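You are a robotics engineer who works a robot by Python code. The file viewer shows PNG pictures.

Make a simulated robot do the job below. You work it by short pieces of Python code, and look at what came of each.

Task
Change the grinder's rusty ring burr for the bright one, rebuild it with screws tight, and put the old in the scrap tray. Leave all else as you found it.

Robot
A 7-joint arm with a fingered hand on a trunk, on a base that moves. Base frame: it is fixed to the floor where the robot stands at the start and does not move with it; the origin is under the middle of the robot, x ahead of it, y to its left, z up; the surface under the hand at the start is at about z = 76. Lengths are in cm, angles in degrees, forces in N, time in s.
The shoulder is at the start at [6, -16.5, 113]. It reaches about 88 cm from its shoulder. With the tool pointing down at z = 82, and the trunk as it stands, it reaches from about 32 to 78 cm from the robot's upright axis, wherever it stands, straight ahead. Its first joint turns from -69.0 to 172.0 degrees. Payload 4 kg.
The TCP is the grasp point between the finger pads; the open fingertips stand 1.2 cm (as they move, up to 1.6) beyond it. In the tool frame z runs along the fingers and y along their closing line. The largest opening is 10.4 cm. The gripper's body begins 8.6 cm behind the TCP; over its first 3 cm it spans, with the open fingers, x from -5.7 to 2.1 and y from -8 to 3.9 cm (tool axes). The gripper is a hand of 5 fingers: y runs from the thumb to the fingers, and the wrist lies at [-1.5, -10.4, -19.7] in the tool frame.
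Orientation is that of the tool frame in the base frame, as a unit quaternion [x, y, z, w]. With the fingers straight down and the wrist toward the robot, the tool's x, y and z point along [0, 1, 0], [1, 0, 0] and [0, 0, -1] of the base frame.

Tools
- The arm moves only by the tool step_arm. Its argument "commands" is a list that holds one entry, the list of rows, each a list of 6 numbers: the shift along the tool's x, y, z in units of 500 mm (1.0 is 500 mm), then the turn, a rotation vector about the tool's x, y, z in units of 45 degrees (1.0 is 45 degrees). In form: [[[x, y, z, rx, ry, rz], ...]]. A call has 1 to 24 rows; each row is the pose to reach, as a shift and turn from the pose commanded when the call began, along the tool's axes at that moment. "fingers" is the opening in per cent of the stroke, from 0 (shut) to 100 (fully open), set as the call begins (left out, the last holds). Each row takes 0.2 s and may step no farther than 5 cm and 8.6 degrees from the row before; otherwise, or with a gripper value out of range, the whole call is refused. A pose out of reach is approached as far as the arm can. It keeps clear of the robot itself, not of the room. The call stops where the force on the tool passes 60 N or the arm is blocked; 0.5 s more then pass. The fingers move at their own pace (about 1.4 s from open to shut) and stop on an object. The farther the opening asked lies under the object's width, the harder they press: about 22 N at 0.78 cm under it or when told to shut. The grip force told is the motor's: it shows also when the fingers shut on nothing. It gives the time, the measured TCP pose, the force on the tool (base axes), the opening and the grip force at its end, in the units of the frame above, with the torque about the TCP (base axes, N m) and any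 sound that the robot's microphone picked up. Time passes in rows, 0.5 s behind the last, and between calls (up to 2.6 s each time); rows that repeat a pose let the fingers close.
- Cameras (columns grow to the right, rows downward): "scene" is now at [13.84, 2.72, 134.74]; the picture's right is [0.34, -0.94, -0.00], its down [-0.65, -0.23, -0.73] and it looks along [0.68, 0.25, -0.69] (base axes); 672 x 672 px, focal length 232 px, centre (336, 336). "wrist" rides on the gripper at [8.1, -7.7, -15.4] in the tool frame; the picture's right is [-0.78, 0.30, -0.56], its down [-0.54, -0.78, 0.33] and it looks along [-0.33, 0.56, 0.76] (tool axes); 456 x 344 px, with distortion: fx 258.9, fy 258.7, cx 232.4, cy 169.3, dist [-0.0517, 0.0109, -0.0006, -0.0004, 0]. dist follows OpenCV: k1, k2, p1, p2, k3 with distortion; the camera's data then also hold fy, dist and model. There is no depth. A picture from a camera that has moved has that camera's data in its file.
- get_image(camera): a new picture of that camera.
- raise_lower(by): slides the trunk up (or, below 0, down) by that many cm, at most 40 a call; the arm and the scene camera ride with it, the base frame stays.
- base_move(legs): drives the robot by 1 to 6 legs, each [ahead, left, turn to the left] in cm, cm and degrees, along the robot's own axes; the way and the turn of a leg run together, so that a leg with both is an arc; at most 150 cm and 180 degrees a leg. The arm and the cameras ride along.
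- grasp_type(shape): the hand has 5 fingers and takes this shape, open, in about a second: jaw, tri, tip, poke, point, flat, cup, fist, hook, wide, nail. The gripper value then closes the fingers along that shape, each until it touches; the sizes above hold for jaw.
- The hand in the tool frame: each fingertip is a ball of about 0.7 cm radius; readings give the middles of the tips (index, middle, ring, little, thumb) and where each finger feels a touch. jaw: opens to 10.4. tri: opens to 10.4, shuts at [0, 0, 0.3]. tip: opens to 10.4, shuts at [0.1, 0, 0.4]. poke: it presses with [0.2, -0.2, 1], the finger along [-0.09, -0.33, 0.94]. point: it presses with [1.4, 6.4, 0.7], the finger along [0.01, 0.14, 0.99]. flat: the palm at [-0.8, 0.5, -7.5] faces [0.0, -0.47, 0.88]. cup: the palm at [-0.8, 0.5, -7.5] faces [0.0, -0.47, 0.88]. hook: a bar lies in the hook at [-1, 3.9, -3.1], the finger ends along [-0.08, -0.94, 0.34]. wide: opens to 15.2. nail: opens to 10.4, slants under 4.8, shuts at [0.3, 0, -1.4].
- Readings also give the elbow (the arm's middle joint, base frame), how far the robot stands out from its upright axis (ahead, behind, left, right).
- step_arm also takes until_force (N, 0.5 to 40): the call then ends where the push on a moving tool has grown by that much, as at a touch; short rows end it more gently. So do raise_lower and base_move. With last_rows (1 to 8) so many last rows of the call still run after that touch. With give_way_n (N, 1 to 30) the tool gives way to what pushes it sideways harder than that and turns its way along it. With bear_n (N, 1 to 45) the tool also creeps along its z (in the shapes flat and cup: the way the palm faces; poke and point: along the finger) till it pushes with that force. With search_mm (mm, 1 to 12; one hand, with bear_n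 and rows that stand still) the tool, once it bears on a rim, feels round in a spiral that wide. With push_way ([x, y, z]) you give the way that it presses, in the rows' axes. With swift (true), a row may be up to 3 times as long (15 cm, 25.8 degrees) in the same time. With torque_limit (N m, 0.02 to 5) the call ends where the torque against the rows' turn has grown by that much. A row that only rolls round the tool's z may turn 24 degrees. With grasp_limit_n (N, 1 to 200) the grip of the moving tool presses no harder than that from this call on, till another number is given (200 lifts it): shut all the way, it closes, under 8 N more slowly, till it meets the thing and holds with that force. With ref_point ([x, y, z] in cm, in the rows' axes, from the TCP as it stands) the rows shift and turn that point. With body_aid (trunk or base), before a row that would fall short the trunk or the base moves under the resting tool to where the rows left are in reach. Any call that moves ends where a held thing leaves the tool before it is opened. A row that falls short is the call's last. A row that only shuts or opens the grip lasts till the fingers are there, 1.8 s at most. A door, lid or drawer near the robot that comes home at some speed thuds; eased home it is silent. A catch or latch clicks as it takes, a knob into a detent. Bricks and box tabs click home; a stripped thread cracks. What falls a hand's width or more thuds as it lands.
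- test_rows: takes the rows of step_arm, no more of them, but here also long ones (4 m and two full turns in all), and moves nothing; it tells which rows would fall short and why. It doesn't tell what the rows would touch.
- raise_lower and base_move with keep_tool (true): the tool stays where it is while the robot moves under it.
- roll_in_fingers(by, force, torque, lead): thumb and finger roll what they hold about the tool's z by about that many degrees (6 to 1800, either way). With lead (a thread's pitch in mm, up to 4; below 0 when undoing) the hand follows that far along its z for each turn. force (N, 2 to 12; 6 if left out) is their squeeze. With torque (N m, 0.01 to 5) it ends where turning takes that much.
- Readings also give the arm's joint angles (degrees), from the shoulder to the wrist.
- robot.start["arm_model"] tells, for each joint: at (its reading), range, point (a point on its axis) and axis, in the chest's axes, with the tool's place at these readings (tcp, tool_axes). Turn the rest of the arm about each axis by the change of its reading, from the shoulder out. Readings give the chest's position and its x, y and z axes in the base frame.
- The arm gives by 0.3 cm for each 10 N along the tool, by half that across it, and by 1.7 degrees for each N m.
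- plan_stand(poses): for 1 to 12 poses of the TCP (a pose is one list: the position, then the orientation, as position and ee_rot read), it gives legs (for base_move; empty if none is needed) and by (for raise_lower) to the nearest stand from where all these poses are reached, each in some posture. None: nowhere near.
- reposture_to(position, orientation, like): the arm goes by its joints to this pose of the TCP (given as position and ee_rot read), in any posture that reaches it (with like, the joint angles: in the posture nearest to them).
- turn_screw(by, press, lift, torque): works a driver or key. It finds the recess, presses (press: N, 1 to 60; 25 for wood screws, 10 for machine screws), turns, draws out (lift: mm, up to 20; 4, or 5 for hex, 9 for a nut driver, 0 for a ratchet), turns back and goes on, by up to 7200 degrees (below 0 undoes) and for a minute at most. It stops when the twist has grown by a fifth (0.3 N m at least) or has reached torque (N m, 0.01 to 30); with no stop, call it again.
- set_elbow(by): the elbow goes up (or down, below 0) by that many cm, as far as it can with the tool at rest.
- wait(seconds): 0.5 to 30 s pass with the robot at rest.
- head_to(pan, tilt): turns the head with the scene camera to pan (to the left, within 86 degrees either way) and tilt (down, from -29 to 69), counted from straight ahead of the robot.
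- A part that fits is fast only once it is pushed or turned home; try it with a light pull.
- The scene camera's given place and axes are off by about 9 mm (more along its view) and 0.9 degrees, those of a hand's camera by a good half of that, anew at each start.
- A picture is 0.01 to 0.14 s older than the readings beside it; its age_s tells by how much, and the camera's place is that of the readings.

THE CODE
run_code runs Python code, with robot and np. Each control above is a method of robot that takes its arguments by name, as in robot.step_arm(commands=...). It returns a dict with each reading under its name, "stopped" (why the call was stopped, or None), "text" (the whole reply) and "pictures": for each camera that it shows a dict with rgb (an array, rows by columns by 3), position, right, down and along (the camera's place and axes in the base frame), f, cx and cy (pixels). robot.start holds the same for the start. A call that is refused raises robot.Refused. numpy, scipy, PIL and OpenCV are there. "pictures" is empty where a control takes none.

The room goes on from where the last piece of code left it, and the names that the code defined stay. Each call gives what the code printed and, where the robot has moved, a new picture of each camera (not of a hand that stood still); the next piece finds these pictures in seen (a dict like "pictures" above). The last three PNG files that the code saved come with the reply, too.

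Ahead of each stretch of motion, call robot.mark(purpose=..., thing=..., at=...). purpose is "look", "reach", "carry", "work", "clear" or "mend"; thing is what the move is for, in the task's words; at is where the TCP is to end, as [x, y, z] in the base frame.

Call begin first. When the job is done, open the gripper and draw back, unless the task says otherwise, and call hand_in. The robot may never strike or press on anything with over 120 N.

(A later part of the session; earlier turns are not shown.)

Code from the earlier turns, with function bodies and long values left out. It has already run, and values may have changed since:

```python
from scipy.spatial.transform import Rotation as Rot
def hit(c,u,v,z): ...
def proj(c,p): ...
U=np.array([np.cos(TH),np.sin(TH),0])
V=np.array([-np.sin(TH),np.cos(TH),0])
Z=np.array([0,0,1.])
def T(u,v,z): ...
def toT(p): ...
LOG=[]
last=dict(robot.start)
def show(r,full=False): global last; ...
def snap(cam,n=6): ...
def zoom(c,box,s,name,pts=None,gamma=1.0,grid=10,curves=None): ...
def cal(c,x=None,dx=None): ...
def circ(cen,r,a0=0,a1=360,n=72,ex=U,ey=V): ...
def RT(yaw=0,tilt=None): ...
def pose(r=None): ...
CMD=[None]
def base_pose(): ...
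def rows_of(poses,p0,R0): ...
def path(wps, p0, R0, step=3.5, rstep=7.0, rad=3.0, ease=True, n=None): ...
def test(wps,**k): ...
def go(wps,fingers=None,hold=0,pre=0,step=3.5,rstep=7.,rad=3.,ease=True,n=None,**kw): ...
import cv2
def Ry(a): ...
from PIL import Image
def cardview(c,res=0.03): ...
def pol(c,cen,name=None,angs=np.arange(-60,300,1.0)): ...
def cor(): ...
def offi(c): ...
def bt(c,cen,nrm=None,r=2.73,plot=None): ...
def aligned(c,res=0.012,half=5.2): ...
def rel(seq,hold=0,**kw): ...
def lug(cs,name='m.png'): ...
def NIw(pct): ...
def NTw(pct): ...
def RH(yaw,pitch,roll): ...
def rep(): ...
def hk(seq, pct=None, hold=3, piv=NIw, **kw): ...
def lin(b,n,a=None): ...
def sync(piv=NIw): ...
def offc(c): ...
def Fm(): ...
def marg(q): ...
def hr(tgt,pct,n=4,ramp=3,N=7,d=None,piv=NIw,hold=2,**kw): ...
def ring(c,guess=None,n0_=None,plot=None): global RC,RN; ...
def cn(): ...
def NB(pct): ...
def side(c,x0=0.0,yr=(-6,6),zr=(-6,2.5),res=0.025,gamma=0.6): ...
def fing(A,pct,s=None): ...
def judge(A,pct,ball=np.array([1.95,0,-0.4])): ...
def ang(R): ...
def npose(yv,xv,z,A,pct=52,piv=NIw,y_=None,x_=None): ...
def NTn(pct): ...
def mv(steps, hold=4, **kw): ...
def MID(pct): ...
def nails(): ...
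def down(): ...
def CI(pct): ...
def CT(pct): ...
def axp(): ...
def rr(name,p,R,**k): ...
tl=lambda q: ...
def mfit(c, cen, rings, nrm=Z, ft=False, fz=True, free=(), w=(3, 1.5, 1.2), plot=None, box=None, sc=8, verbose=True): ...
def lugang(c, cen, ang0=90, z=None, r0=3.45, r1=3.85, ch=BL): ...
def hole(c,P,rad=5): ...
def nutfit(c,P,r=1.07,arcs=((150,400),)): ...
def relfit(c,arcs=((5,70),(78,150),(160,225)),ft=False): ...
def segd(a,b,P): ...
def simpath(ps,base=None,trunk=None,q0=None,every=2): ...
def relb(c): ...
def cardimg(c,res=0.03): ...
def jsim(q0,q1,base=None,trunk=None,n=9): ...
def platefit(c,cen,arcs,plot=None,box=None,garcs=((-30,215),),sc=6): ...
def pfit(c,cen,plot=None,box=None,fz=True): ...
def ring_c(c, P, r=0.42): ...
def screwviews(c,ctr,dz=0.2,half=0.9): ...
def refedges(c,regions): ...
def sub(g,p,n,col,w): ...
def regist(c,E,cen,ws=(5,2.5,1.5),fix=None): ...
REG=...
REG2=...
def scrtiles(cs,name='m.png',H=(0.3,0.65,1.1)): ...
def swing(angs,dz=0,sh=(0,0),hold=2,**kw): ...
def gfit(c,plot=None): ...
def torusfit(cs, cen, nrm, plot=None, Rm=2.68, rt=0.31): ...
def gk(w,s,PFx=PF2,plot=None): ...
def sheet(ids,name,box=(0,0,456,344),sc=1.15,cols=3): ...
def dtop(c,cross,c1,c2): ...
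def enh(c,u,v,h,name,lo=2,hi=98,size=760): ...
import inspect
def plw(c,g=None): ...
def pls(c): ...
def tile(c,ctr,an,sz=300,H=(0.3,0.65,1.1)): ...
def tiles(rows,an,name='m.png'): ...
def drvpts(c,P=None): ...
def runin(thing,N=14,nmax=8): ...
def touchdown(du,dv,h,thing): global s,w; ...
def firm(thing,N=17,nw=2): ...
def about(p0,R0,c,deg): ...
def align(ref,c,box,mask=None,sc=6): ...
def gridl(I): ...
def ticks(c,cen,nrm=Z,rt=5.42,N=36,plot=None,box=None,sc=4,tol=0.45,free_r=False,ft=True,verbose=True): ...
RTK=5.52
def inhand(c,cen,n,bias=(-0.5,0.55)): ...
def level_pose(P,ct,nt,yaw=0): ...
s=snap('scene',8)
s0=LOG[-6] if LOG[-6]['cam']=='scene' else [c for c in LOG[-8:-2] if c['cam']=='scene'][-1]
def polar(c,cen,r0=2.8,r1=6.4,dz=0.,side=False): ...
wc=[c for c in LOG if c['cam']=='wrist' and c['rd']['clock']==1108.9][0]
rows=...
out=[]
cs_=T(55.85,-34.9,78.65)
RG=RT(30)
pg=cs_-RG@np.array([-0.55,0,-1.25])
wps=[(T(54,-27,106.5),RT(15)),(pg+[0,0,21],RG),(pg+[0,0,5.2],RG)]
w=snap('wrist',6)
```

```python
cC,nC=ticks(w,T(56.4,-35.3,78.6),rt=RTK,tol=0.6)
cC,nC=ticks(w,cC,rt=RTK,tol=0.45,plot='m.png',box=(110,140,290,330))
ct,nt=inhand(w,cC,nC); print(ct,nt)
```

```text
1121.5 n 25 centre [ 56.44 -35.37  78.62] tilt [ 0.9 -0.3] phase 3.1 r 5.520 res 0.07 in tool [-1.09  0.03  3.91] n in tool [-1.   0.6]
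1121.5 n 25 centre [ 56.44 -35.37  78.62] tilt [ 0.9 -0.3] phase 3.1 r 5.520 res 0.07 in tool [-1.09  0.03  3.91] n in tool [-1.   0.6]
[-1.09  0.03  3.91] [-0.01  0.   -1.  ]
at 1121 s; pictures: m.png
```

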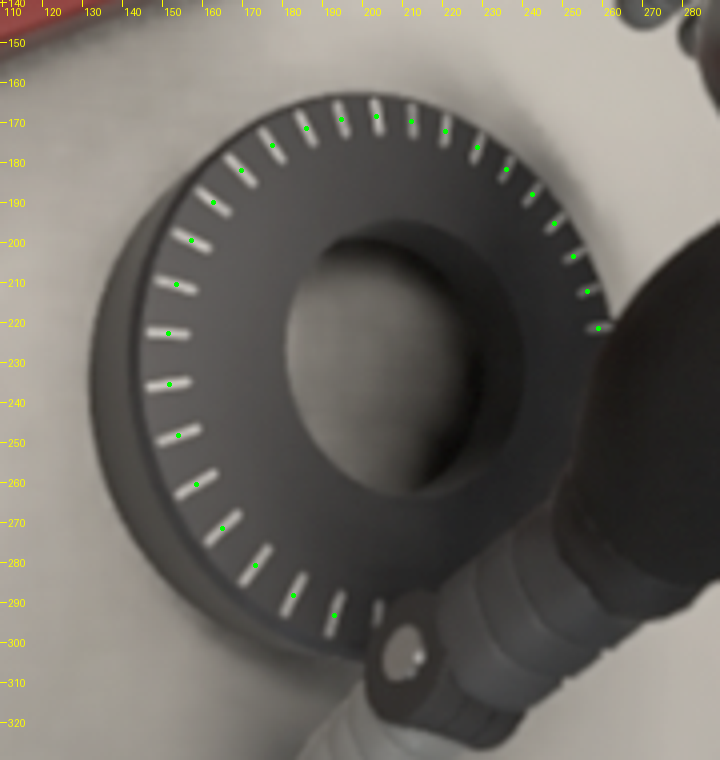

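```python
p0,R0=base_pose()
d=np.array([-0.44,0.03,5.33])
go([(p0+R0@np.array([d[0],d[1],2.2]),R0),(p0+R0@d,R0)],step=1.5,rad=1.0)
go([],hold=6,fingers=69,grasp_limit_n=20)
print(last['fingertips'])
w=snap('wrist',4); cC,nC=ticks(w,cC,rt=RTK)
```

```text
t 1123.8 T [ 56.   -34.62  77.2 ] yaw 29.9 z [ 0. -0. -1.] F [-0.37  0.62 -1.  ] M [-0.   -0.01 -0.03] w 14.55 ff 0.0 stop None
    joints allow a turn about the tool's z of: [0.0, 0.0]
t 1125.9 T [ 56.03 -34.57  77.45] yaw 29.8 z [ 0.  0. -1.] F [-0.38 -0.81  5.6 ] M [-0.03  0.04 -0.01] w 11.67 ff 13.0 stop None
    mean force: [0.15, 0.38, 2.35]
    touch: [[0.64, 5.65, -1.35], [-1.13, 5.8, 0.11], [-2.73, 5.5, -0.64], -, [0.09, -6.16, -1.0]]
    joints allow a turn about the tool's z of: [0.0, 0.0]
[[0.76, 6.46, -0.08], [-1.08, 6.35, 0.02], [-2.72, 6.08, 0.06], [-4.28, 5.67, -1.88], [-0.01, -6.81, -0.35]]
1125.9 n 17 centre [ 56.45 -35.39  78.69] tilt [0.6 0.1] phase 1.9 r 5.520 res 0.05 in tool [-0.87 -0.   -1.41] n in tool [-0.3  0.7]
at 1126 s; pictures: scene, wrist
```

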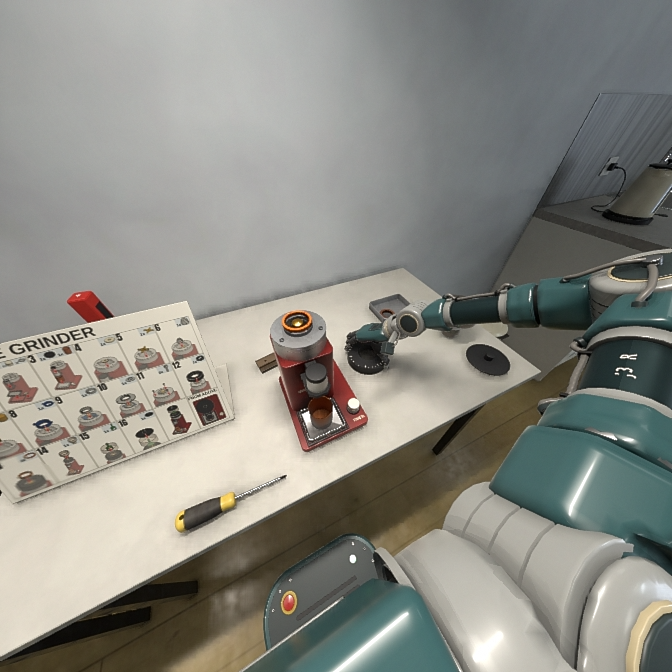

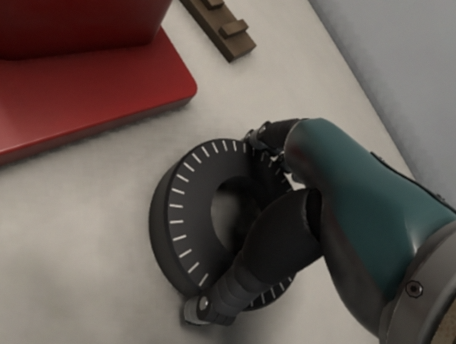

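```python
robot.mark(purpose='carry',thing='collar',at=[float(a) for a in T(53.1,-14.4,100.3)])
p0,R0=base_pose()
go([(p0+[0,0,2.5],R0)],step=1.2); print(last['fingertips'])
w=snap('wrist',3); cC,nC=ticks(w,cC+[0,0,2.3],rt=RTK)
r=show(robot.wait(seconds=1.5)); print(r['fingertips'])
w=snap('wrist',3); cC,nC=ticks(w,cC,rt=RTK)
```

```text
t 1127.1 T [ 56.01 -34.63  79.59] yaw 29.8 z [ 0. -0. -1.] F [ 0.39  0.37 -1.2 ] M [ 0.   -0.01 -0.01] w 11.25 ff 20.1 stop None
    touch: [[0.73, 5.7, -1.17], [-1.19, 5.88, 0.01], [-2.76, 5.64, -0.47], -, [0.0, -5.99, -1.09]]
    joints allow a turn about the tool's z of: [0.0, 0.0]
[[0.68, 6.4, 0.0], [-1.08, 6.35, 0.02], [-2.84, 6.09, -0.02], [-4.28, 5.67, -1.88], [-0.01, -6.71, -0.18]]
1127.1 n 17 centre [ 56.54 -35.4   80.87] tilt [-1.2  2.9] phase 2.1 r 5.520 res 0.06 in tool [-0.87  0.06 -1.26] n in tool [3.  0.5]
t 1128.6 T [ 56.03 -34.62  79.59] yaw 29.8 z [ 0. -0. -1.] F [ 1.   -0.92 -0.7 ] M [-0.01  0.   -0.01] w 11.34 ff 19.4 stop None
    mean force: [0.03, 0.1, -0.9]
    touch: [[0.57, 5.7, -1.2], [-1.12, 5.88, 0.2], [-2.72, 5.67, -0.52], -, [0.02, -6.08, -1.16]]
[[0.75, 6.27, 0.1], [-1.09, 6.44, 0.26], [-2.74, 6.07, 0.04], [-4.28, 5.67, -1.88], [-0.01, -6.71, -0.18]]
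1128.6 n 18 centre [ 56.53 -35.41  80.86] tilt [-0.7  2.4] phase 2.0 r 5.520 res 0.07 in tool [-0.87  0.02 -1.26] n in tool [2.3 0.6]
at 1129 s; pictures: scene, wrist
```

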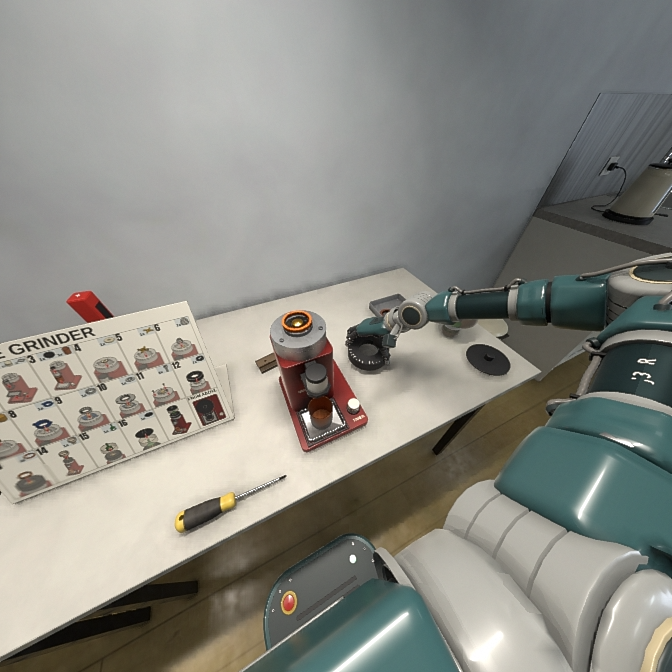

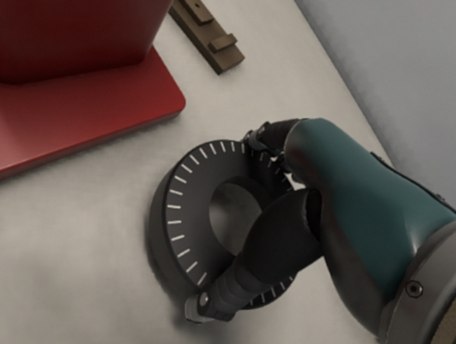

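```python
p0,R0=base_pose()
go([(p0+[0,0,12],R0)],step=2.5); print(last['fingertips'])
w=snap('wrist',2); cC,nC=ticks(w,cC+[0,0,12],rt=RTK); ct,nt=inhand(w,cC,nC)
if ct[2]<-1.1 and abs(nt[0])<0.12:
    p0,R0=base_pose()
    go([(T(55.5,-32.5,106),RT(25))],step=2.5); print(last['fingertips'])
    w=snap('wrist',2); cC,nC=ticks(w,w['tcp']+w['R']@ct,rt=RTK); ct,nt=inhand(w,cC,nC)
```

```text
t 1130.5 T [ 55.85 -34.74  91.89] yaw 29.8 z [ 0. -0. -1.] F [-0.62 -0.15 -1.3 ] M [-0.03 -0.04 -0.01] w 11.29 ff 20.5 stop None
    touch: [[0.57, 5.69, -1.21], [-1.11, 5.9, 0.2], [-2.75, 5.59, -0.52], -, [0.01, -6.2, -1.04]]
    joints allow a turn about the tool's z of: [180.0, -160.0]
[[0.66, 6.28, -0.06], [-1.1, 6.3, 0.2], [-2.69, 5.99, 0.04], [-4.28, 5.67, -1.88], [0.09, -6.68, -0.15]]
1130.5 n 17 centre [ 56.5  -35.35  93.01] tilt [-0.5  1.5] phase 1.8 r 5.520 res 0.04 in tool [-0.9   0.04 -1.21] n in tool [1.4 0.4]
t 1132.6 T [ 55.54 -32.19 106.  ] yaw 25.4 z [-0.  0. -1.] F [ 0.09  0.18 -1.  ] M [-0.03 -0.01 -0.01] w 11.28 ff 20.4 stop None
    touch: [[0.68, 5.73, -1.19], [-1.06, 5.9, 0.16], [-2.68, 5.59, -0.37], -, [0.02, -6.15, -1.08]]
    joints allow a turn about the tool's z of: [160.0, -130.0]
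[[0.66, 6.28, -0.06], [-1.1, 6.3, 0.2], [-2.69, 5.99, 0.04], [-4.28, 5.67, -1.88], [0.09, -6.68, -0.15]]
1132.6 n 17 centre [ 56.13 -33.09 107.14] tilt [-0.  1.] phase -2.7 r 5.520 res 0.04 in tool [-0.89  0.02 -1.19] n in tool [1.  0.4]
at 1133 s; pictures: scene, wrist
```

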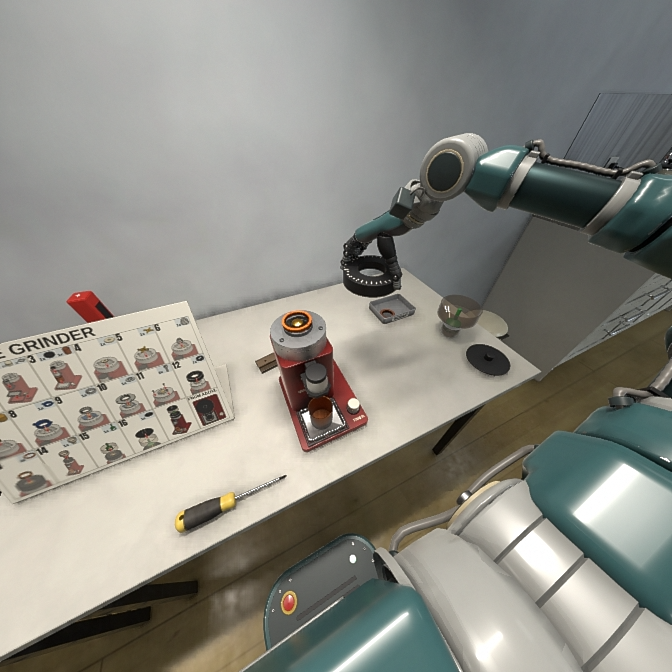

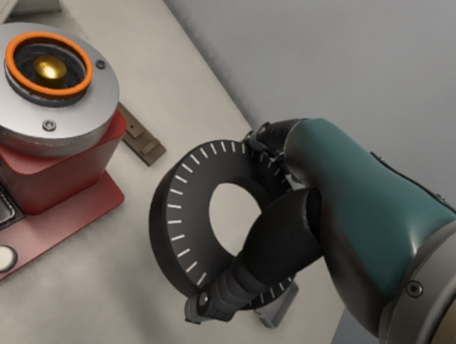

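```python
pA,RA=level_pose(T(53.15,-14.9,105.1),ct,nt,0); print(toT(pA),ang(RA))
go([(pA+[0,0,1.8]-1.5*V,RA),(pA,RA)],step=2.5,rad=1.5)
print(last['joint angles'],last['fingertips'])
w=snap('wrist',8); s=snap('scene',8)
cC,nC=ticks(w,T(53.15,-14.9,105.1),rt=RTK); ct,nt=inhand(w,cC,nC)
sheet([23,w],'m.png',(90,120,300,330),4,2); sheet([22,s],'n.png',(255,280,345,370),9,2)
```

```text
[ 53.13 -13.98 103.93] [ 0.    0.16 -1.53]
t 1135.8 T [ 53.09 -13.88 103.85] yaw 0.1 z [-0.    0.03 -1.  ] F [-0.59  0.39 -0.5 ] M [-0.01  0.    0.01] w 11.29 ff 20.2 stop None
    touch: [[0.69, 5.74, -1.16], [-1.12, 5.94, 0.18], [-2.64, 5.58, -0.4], -, [-0.04, -6.13, -1.07]]
    joints allow a turn about the tool's z of: [70.0, -170.0]
[-25.3, 137.3, 41.3, 125.2, 91.5, -54.3, 74.2] [[0.69, 6.37, 0.11], [-1.1, 6.3, 0.2], [-2.69, 5.99, 0.04], [-4.28, 5.67, -1.88], [-0.04, -6.68, -0.18]]
1135.8 n 16 centre [ 53.26 -14.74 105.02] tilt [ 0.7 -0.1] phase 2.3 r 5.520 res 0.05 in tool [-0.86  0.02 -1.19] n in tool [1.4 0.4]
at 1136 s; pictures: scene, wrist, m.png, n.png
```

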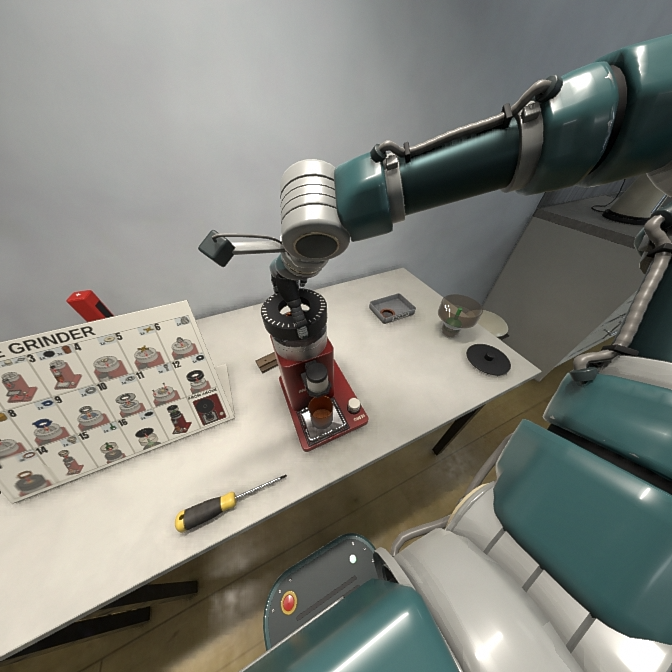

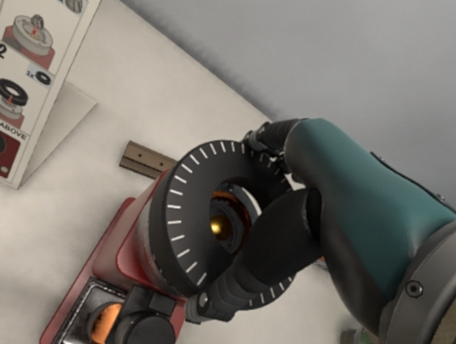

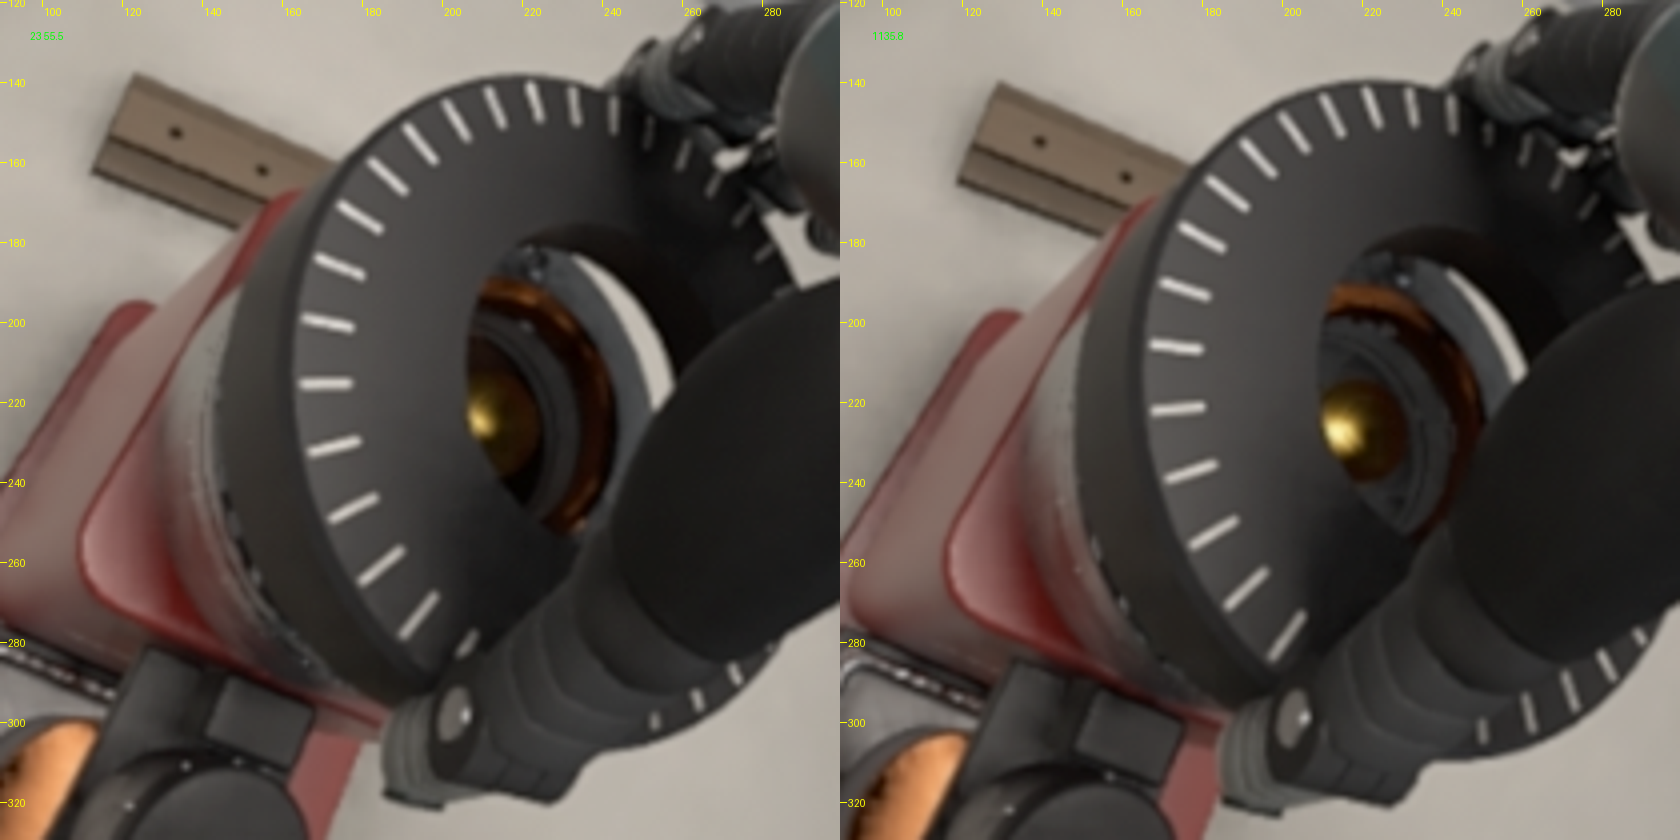

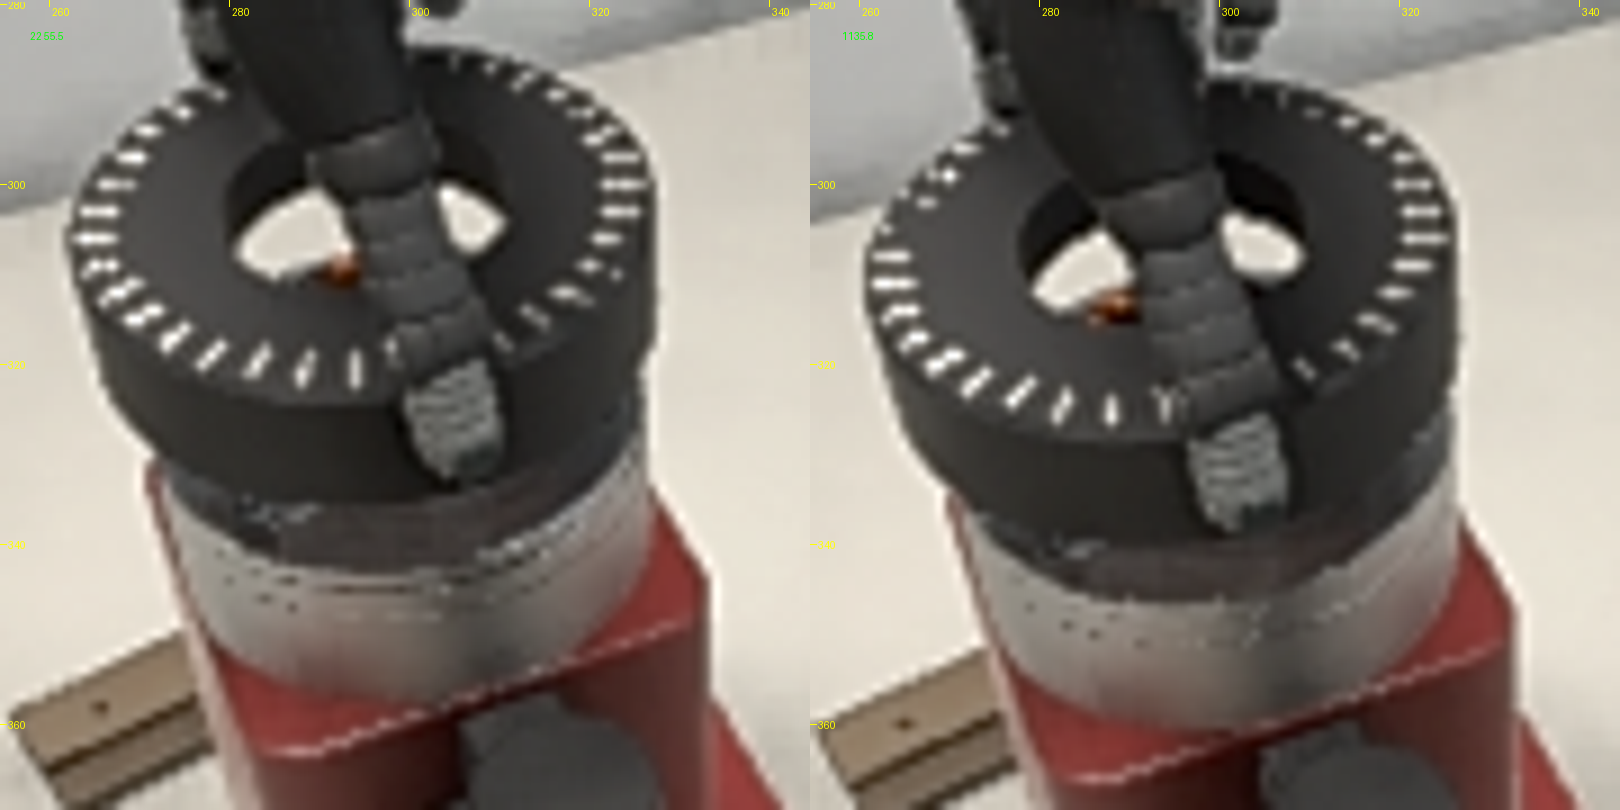

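```python
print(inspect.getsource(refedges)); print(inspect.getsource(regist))
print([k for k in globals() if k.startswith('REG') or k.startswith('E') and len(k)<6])
sheet([21,w],'m.png',(20,100,280,344),3.6,2)
```

```text
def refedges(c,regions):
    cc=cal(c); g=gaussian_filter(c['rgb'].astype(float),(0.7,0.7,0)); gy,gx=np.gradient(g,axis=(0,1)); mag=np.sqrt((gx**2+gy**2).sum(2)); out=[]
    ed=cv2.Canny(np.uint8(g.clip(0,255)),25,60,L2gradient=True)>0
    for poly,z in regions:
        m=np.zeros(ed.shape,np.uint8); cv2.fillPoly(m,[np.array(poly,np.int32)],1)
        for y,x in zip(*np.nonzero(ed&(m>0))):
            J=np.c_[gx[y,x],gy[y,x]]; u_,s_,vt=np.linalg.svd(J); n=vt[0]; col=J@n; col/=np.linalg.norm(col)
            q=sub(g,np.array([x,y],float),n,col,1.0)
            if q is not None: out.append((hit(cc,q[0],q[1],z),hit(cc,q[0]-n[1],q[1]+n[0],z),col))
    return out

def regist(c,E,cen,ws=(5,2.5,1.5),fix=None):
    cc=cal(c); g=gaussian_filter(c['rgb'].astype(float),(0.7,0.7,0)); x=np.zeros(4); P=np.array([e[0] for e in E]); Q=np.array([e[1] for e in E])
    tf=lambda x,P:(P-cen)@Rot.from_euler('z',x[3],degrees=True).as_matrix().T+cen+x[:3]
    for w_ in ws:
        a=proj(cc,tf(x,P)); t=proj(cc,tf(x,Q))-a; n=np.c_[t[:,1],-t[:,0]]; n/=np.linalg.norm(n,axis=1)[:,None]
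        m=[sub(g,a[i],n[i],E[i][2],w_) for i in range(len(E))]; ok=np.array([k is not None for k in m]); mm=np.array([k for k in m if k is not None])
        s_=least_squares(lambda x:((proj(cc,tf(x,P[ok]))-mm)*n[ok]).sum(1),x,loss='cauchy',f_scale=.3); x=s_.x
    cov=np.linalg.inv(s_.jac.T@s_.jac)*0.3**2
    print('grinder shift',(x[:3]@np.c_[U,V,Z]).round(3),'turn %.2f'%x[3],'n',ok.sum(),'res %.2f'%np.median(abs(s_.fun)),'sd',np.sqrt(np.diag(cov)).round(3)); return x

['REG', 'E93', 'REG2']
at 1136 s; pictures: m.png
```

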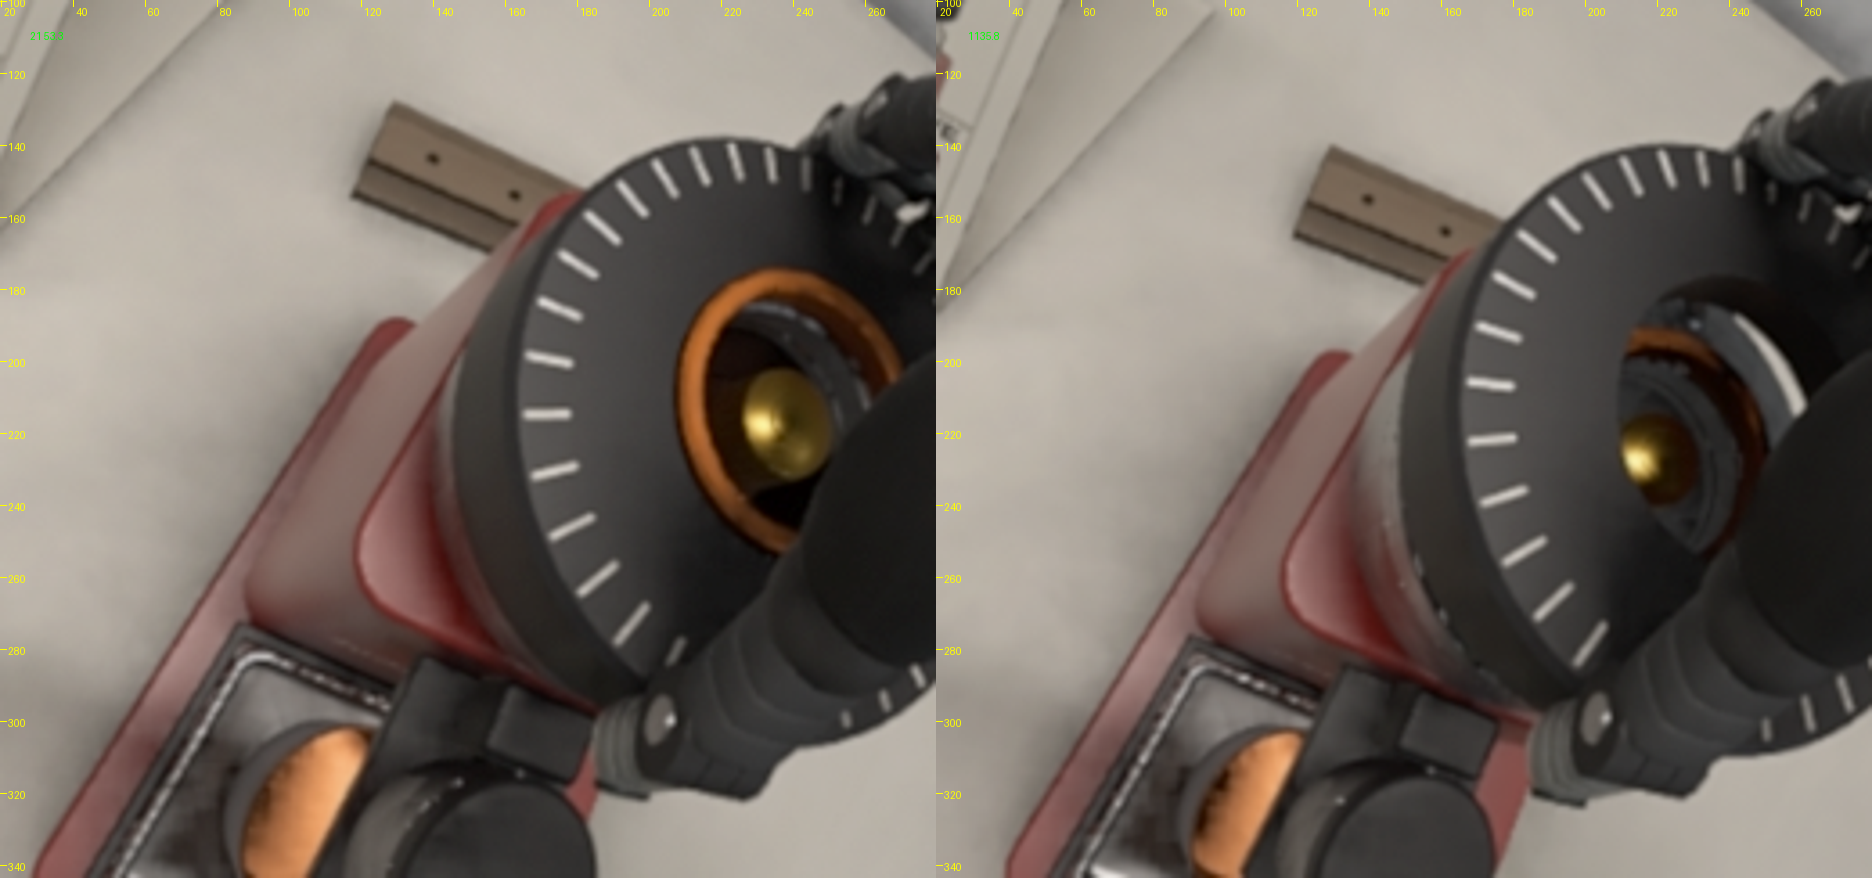

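```python
print(REG,REG2)
def poly_from(c,c0,poly,z):
    return [tuple(proj(cal(c),hit(cal(c0),u,v,z))) for u,v in poly]
ZB=REG[0][1]
reg21=[([(140,205),(145,208),(124,252),(128,262),(150,277),(147,283),(120,269),(114,252)],ZB),
       ([(118,190),(123,193),(33,335),(27,333)],78.0),([(112,122),(150,130),(150,165),(112,158)],77.3)]
res={}
for i,cen in ((20,T(53.18,-14.97,101.62)),(21,T(53.42,-14.95,101.6)),(23,T(53.25,-14.85,105.36))):
    ref=LOG[i]; rg=[(poly_from(ref,LOG[21],p,z),z) for p,z in reg21]
    E=refedges(ref,rg); x=regist(w,E,cen); c_,_=ticks(ref,cen,rt=RTK,verbose=False)
    print(i,'collar now - reference collar',((cC-(c_+x[:3]))@np.c_[U,V,Z]).round(2)); res[i]=(E,c_)
zoom(LOG[21],(20,100,280,344),4,'m.png',curves=[proj(cal(LOG[21]),np.array([e[0] for e in res[21][0]]))])
```

```text
[([(106, 205), (110, 186), (148, 169), (151, 177), (118, 192), (115, 205)], 96.6), ([(108, 208), (115, 206), (136, 250), (165, 305), (157, 309), (128, 250)], 96.6), ([(185, 312), (181, 306), (200, 292), (205, 297)], 96.6), ([(110, 250), (125, 244), (127, 250), (112, 257)], 93.5), ([(119, 279), (134, 270), (137, 275), (122, 285)], 93.5), ([(55, 245), (105, 245), (112, 310), (55, 320)], 94.0), ([(212, 193), (240, 193), (240, 230), (222, 230), (226, 210)], 101.7)] [([(106, 205), (110, 186), (148, 169), (151, 177), (118, 192), (115, 205)], 96.6), ([(108, 208), (115, 206), (136, 250), (165, 305), (157, 309), (128, 250)], 96.6), ([(185, 312), (181, 306), (200, 292), (205, 297)], 96.6), ([(110, 250), (125, 244), (127, 250), (112, 257)], 93.5), ([(119, 279), (134, 270), (137, 275), (122, 285)], 93.5), ([(52, 270), (75, 253), (105, 250), (118, 285), (110, 312), (55, 320)], 95.0), ([(212, 193), (240, 193), (241, 230), (222, 230), (234, 212), (230, 203)], 101.7)]
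grinder shift [ 0.07 -0.   -0.09] turn -0.02 n 545 res 0.10 sd [0.01 0.   0.02 0.03]
20 collar now - reference collar [0.01 0.23 3.49]
grinder shift [-0.13  0.   -0.01] turn -0.03 n 616 res 0.10 sd [0.01 0.   0.02 0.02]
21 collar now - reference collar [-0.02  0.21  3.43]
grinder shift [-0.03  0.01  0.08] turn 0.07 n 554 res 0.10 sd [0.01 0.   0.02 0.03]
23 collar now - reference collar [ 0.04  0.1  -0.42]
at 1136 s; pictures: m.png
```

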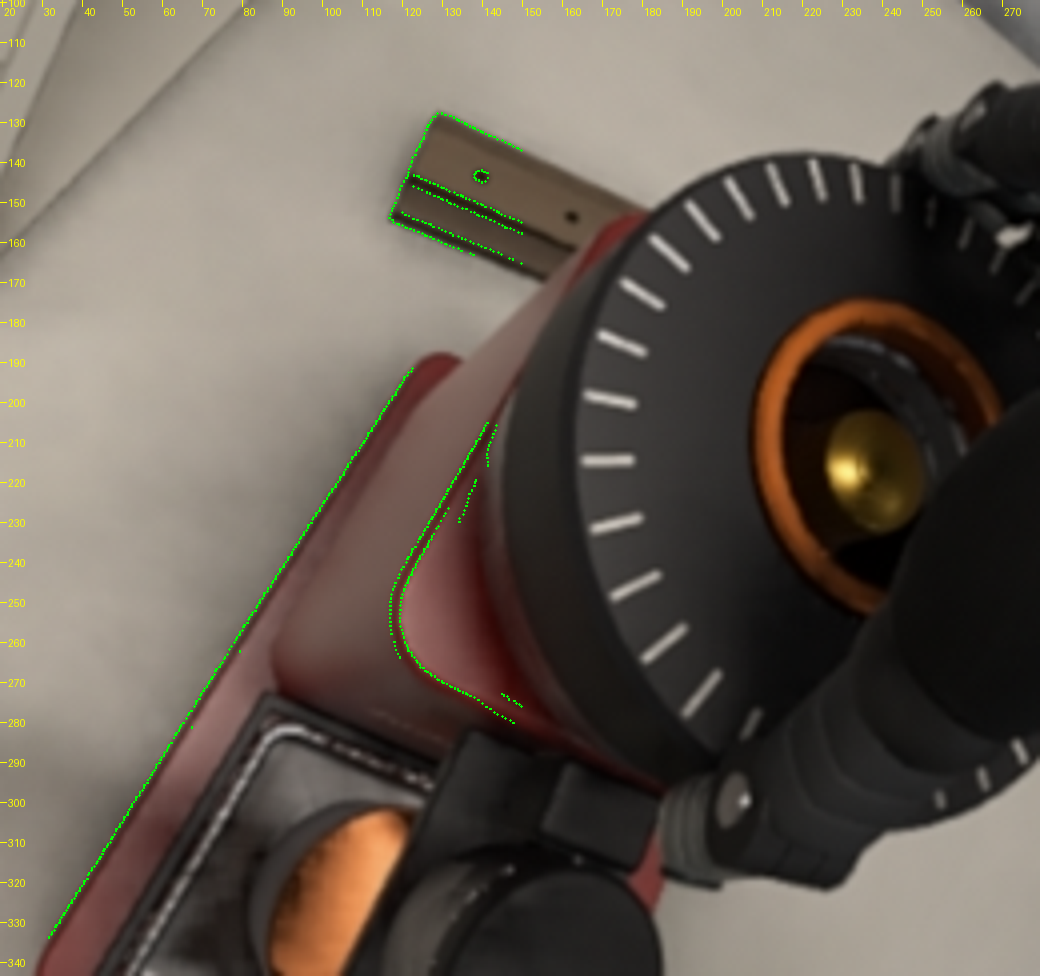

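```python
def coloff():
    global w,cC,nC
    w=snap('wrist',6); cC,nC=ticks(w,w['tcp']+w['R']@ct,rt=RTK); o=[]
    for i in (20,21):
        E,c_=res[i]; x=regist(w,E,c_); o.append((cC-(c_+x[:3]))@np.c_[U,V,Z])
    print('collar - old seat',np.round(o,2).tolist()); return np.mean(o,0)
p0,R0=base_pose()
d=-0.06*U-0.22*V
go([(p0+d-[0,0,0.5],R0),(p0+d-[0,0,1.5],R0)],n=4,rad=0.3,until_force=3)
o=coloff()
zoom(w,(130,130,300,320),5,'m.png',gamma=0.6)
```

```text
t 1137.0 T [ 53.36 -14.04 102.42] yaw 0.1 z [-0.    0.03 -1.  ] F [ 0.41 -0.53 -0.5 ] M [-0.   -0.01  0.  ] w 11.29 ff 19.6 stop None
    touch: [[0.61, 5.66, -1.19], [-1.09, 5.92, 0.18], [-2.6, 5.66, -0.46], -, [-0.02, -6.12, -1.14]]
    joints allow a turn about the tool's z of: [70.0, -170.0]
1137.0 n 17 centre [ 53.39 -15.1  103.56] tilt [0.9 0.2] phase 2.2 r 5.520 res 0.08 in tool [-0.85 -0.   -1.23] n in tool [1.7 0.7]
grinder shift [ 0.18 -0.22 -0.15] turn -0.01 n 547 res 0.10 sd [0.01 0.   0.02 0.03]
grinder shift [-0.02 -0.22 -0.06] turn -0.00 n 621 res 0.11 sd [0.01 0.   0.02 0.02]
collar - old seat [[0.02, 0.09, 2.08], [-0.02, 0.07, 2.02]]
at 1137 s; pictures: scene, wrist, m.png
```

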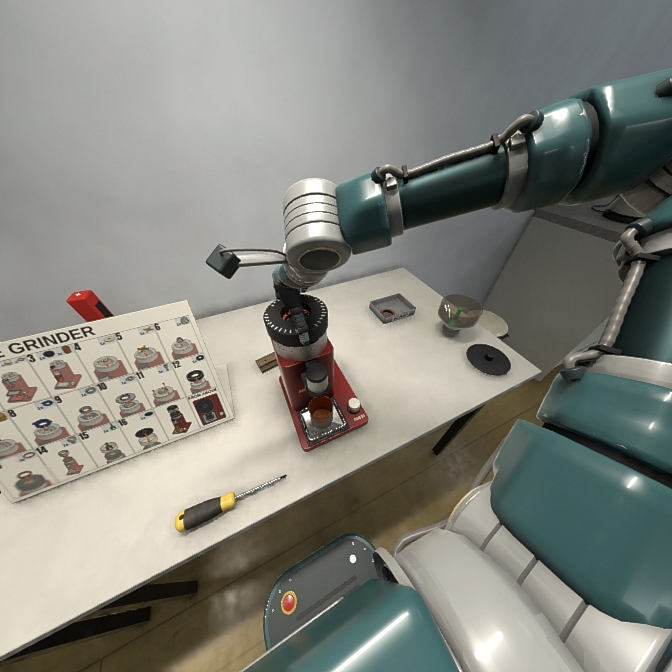

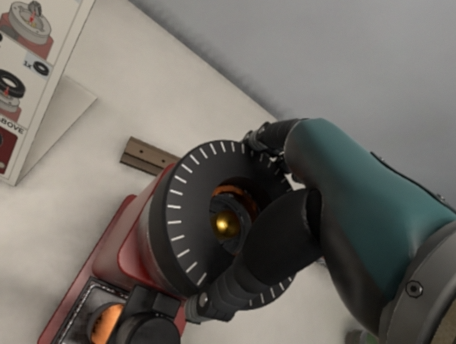

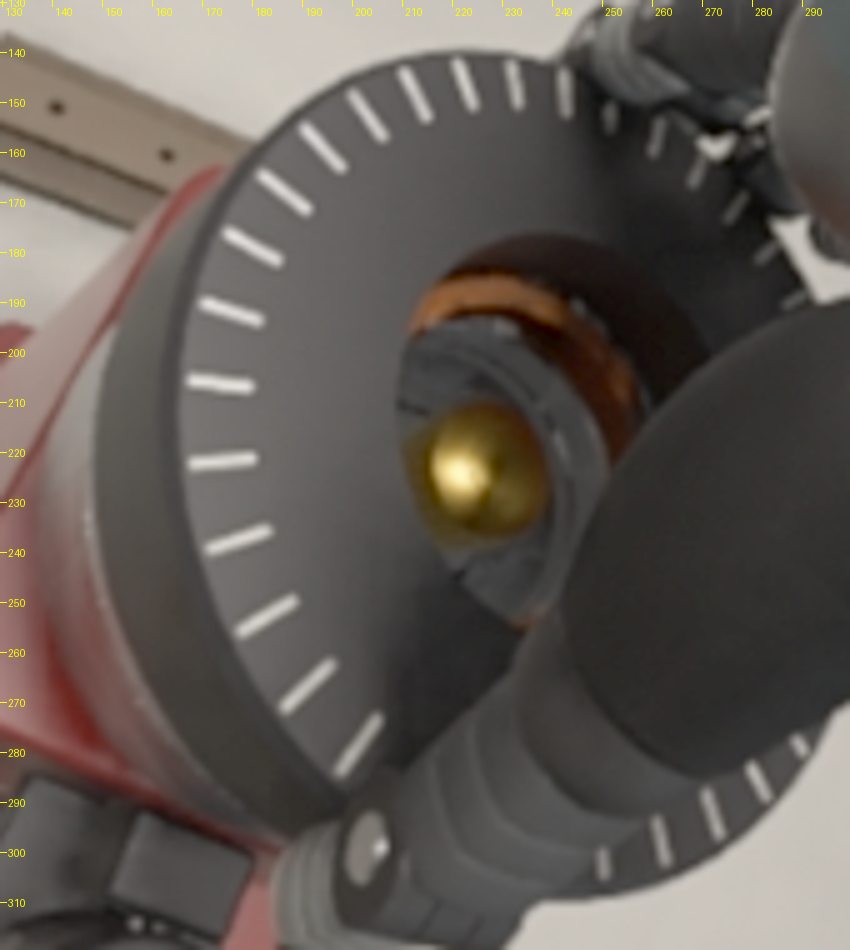

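```python
p0,R0=base_pose()
d=-0.05*U-0.05*V
R1=Rot.from_rotvec(np.radians(0.7)*U).as_matrix()@R0
print(toT(R1@nt),toT(R0@nt))
ps=[(p0+d-[0,0,z],R1) for z in np.arange(0.1,2.8,0.17)]
r=show(robot.step_arm(commands=[rows_of(ps,p0,R0)],until_force=3)); CMD[0]=None
o=coloff()
zoom(w,(130,130,300,320),5,'m.png',gamma=0.6)
```

```text
[ 0.   -0.01  1.  ] [0.   0.01 1.  ]
t 1140.2 T [ 53.07 -14.15 100.66] yaw 0.3 z [-0.    0.03 -1.  ] F [-2.44 -0.95 -0.6 ] M [-0.02 -0.05 -0.01] w 11.29 ff 20.2 stop stopped in row 14: the force on the tool changed by as much as was asked; the commanded pose now lies on the row's line, as far along as the tool got
    touch: [[0.61, 5.68, -1.18], [-1.15, 5.82, 0.16], [-2.53, 5.49, -0.43], -, [0.08, -6.11, -1.12]]
    joints allow a turn about the tool's z of: [70.0, -170.0]
    stopped in row 14: the force on the tool changed by as much as was asked; the commanded pose now lies on the row's line, as far along as the tool got
1140.2 n 17 centre [ 53.21 -15.08 101.67] tilt [ 0.7 -0.2] phase 2.3 r 5.520 res 0.07 in tool [-0.87  0.02 -1.25] n in tool [1.8 0.6]
grinder shift [ 0.07 -0.11  0.07] turn 0.03 n 550 res 0.19 sd [0.01 0.   0.02 0.03]
grinder shift [-0.13 -0.1   0.12] turn 0.04 n 620 res 0.15 sd [0.01 0.   0.02 0.03]
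collar - old seat [[-0.04, -0.0, -0.02], [-0.08, -0.03, -0.05]]
at 1140 s; pictures: scene, wrist, m.png
```

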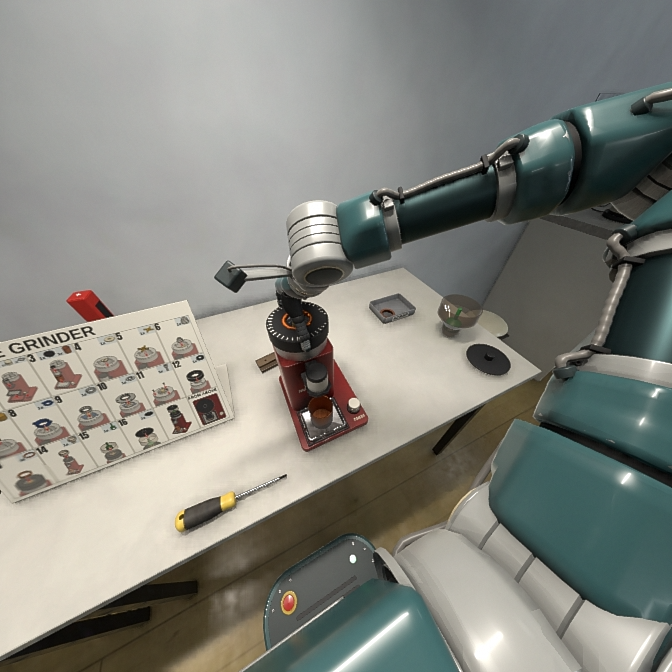

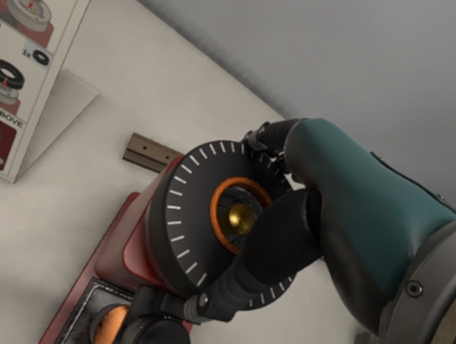

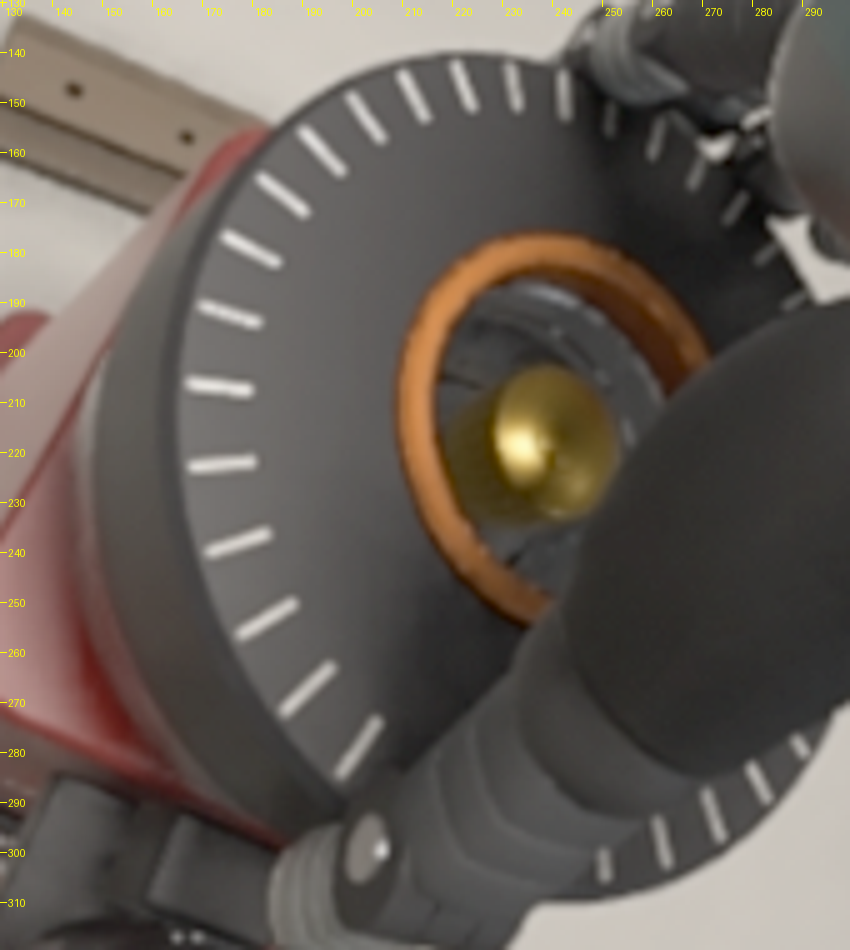

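```python
robot.mark(purpose='work',thing='collar (press home)',at=[float(a) for a in np.array(last['position'])-[0,0,0.2]])
r=show(robot.step_arm(commands=[[[0,0,0,0,0,0]]*4],bear_n=8)); CMD[0]=None
p0,R0=pose()
robot.mark(purpose='clear',thing='collar',at=[float(a) for a in T(53.14,-14.32,105.8)])
go([(p0+[0,0,2.5],R0),(T(53.14,-14.32,105.8),RT(0))],pre=4,fingers=96,step=2,rad=1)
w=snap('wrist',6); s=snap('scene',6)
cC,nC=ticks(w,T(53.2,-14.95,101.6),rt=RTK)
x=regist(w,res[20][0],res[20][1]); print('collar - old seat',(cC-(res[20][1]+x[:3]))@np.c_[U,V,Z])
sheet([20,w],'m.png',(110,140,290,330),4.5,2); sheet([19,s],'n.png',(255,290,345,370),9,2)
```

```text
t 1141.1 T [ 53.09 -14.13 100.62] yaw 0.0 z [ 0.    0.03 -1.  ] F [-1.67 -1.42  7.2 ] M [-0.02 -0.07 -0.02] w 11.29 ff 20.5 stop None
    mean force: [-1.85, -2.13, 5.79]
    touch: [[0.58, 5.54, -1.15], [-1.17, 5.82, 0.14], [-2.59, 5.57, -0.41], -, [-0.01, -6.04, -1.14]]
    joints allow a turn about the tool's z of: [70.0, -170.0]
t 1145.6 T [ 53.29 -14.27 105.23] yaw 0.2 z [-0.  0. -1.] F [0.35 0.28 0.3 ] M [ 0.04  0.01 -0.02] w 14.77 ff 0.1 stop None
    joints allow a turn about the tool's z of: [60.0, -160.0]
1145.6 n 24 centre [ 53.22 -15.13 101.5 ] tilt [ 0.7 -0.6] phase 2.1 r 5.520 res 0.07 in tool [-0.74 -0.09  3.72] n in tool [-0.5  0.6]
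grinder shift [ 0.11 -0.18 -0.2 ] turn -0.01 n 553 res 0.10 sd [0.01 0.   0.02 0.03]
collar - old seat [-0.07  0.02  0.08]
at 1146 s; pictures: scene, wrist, m.png, n.png
```

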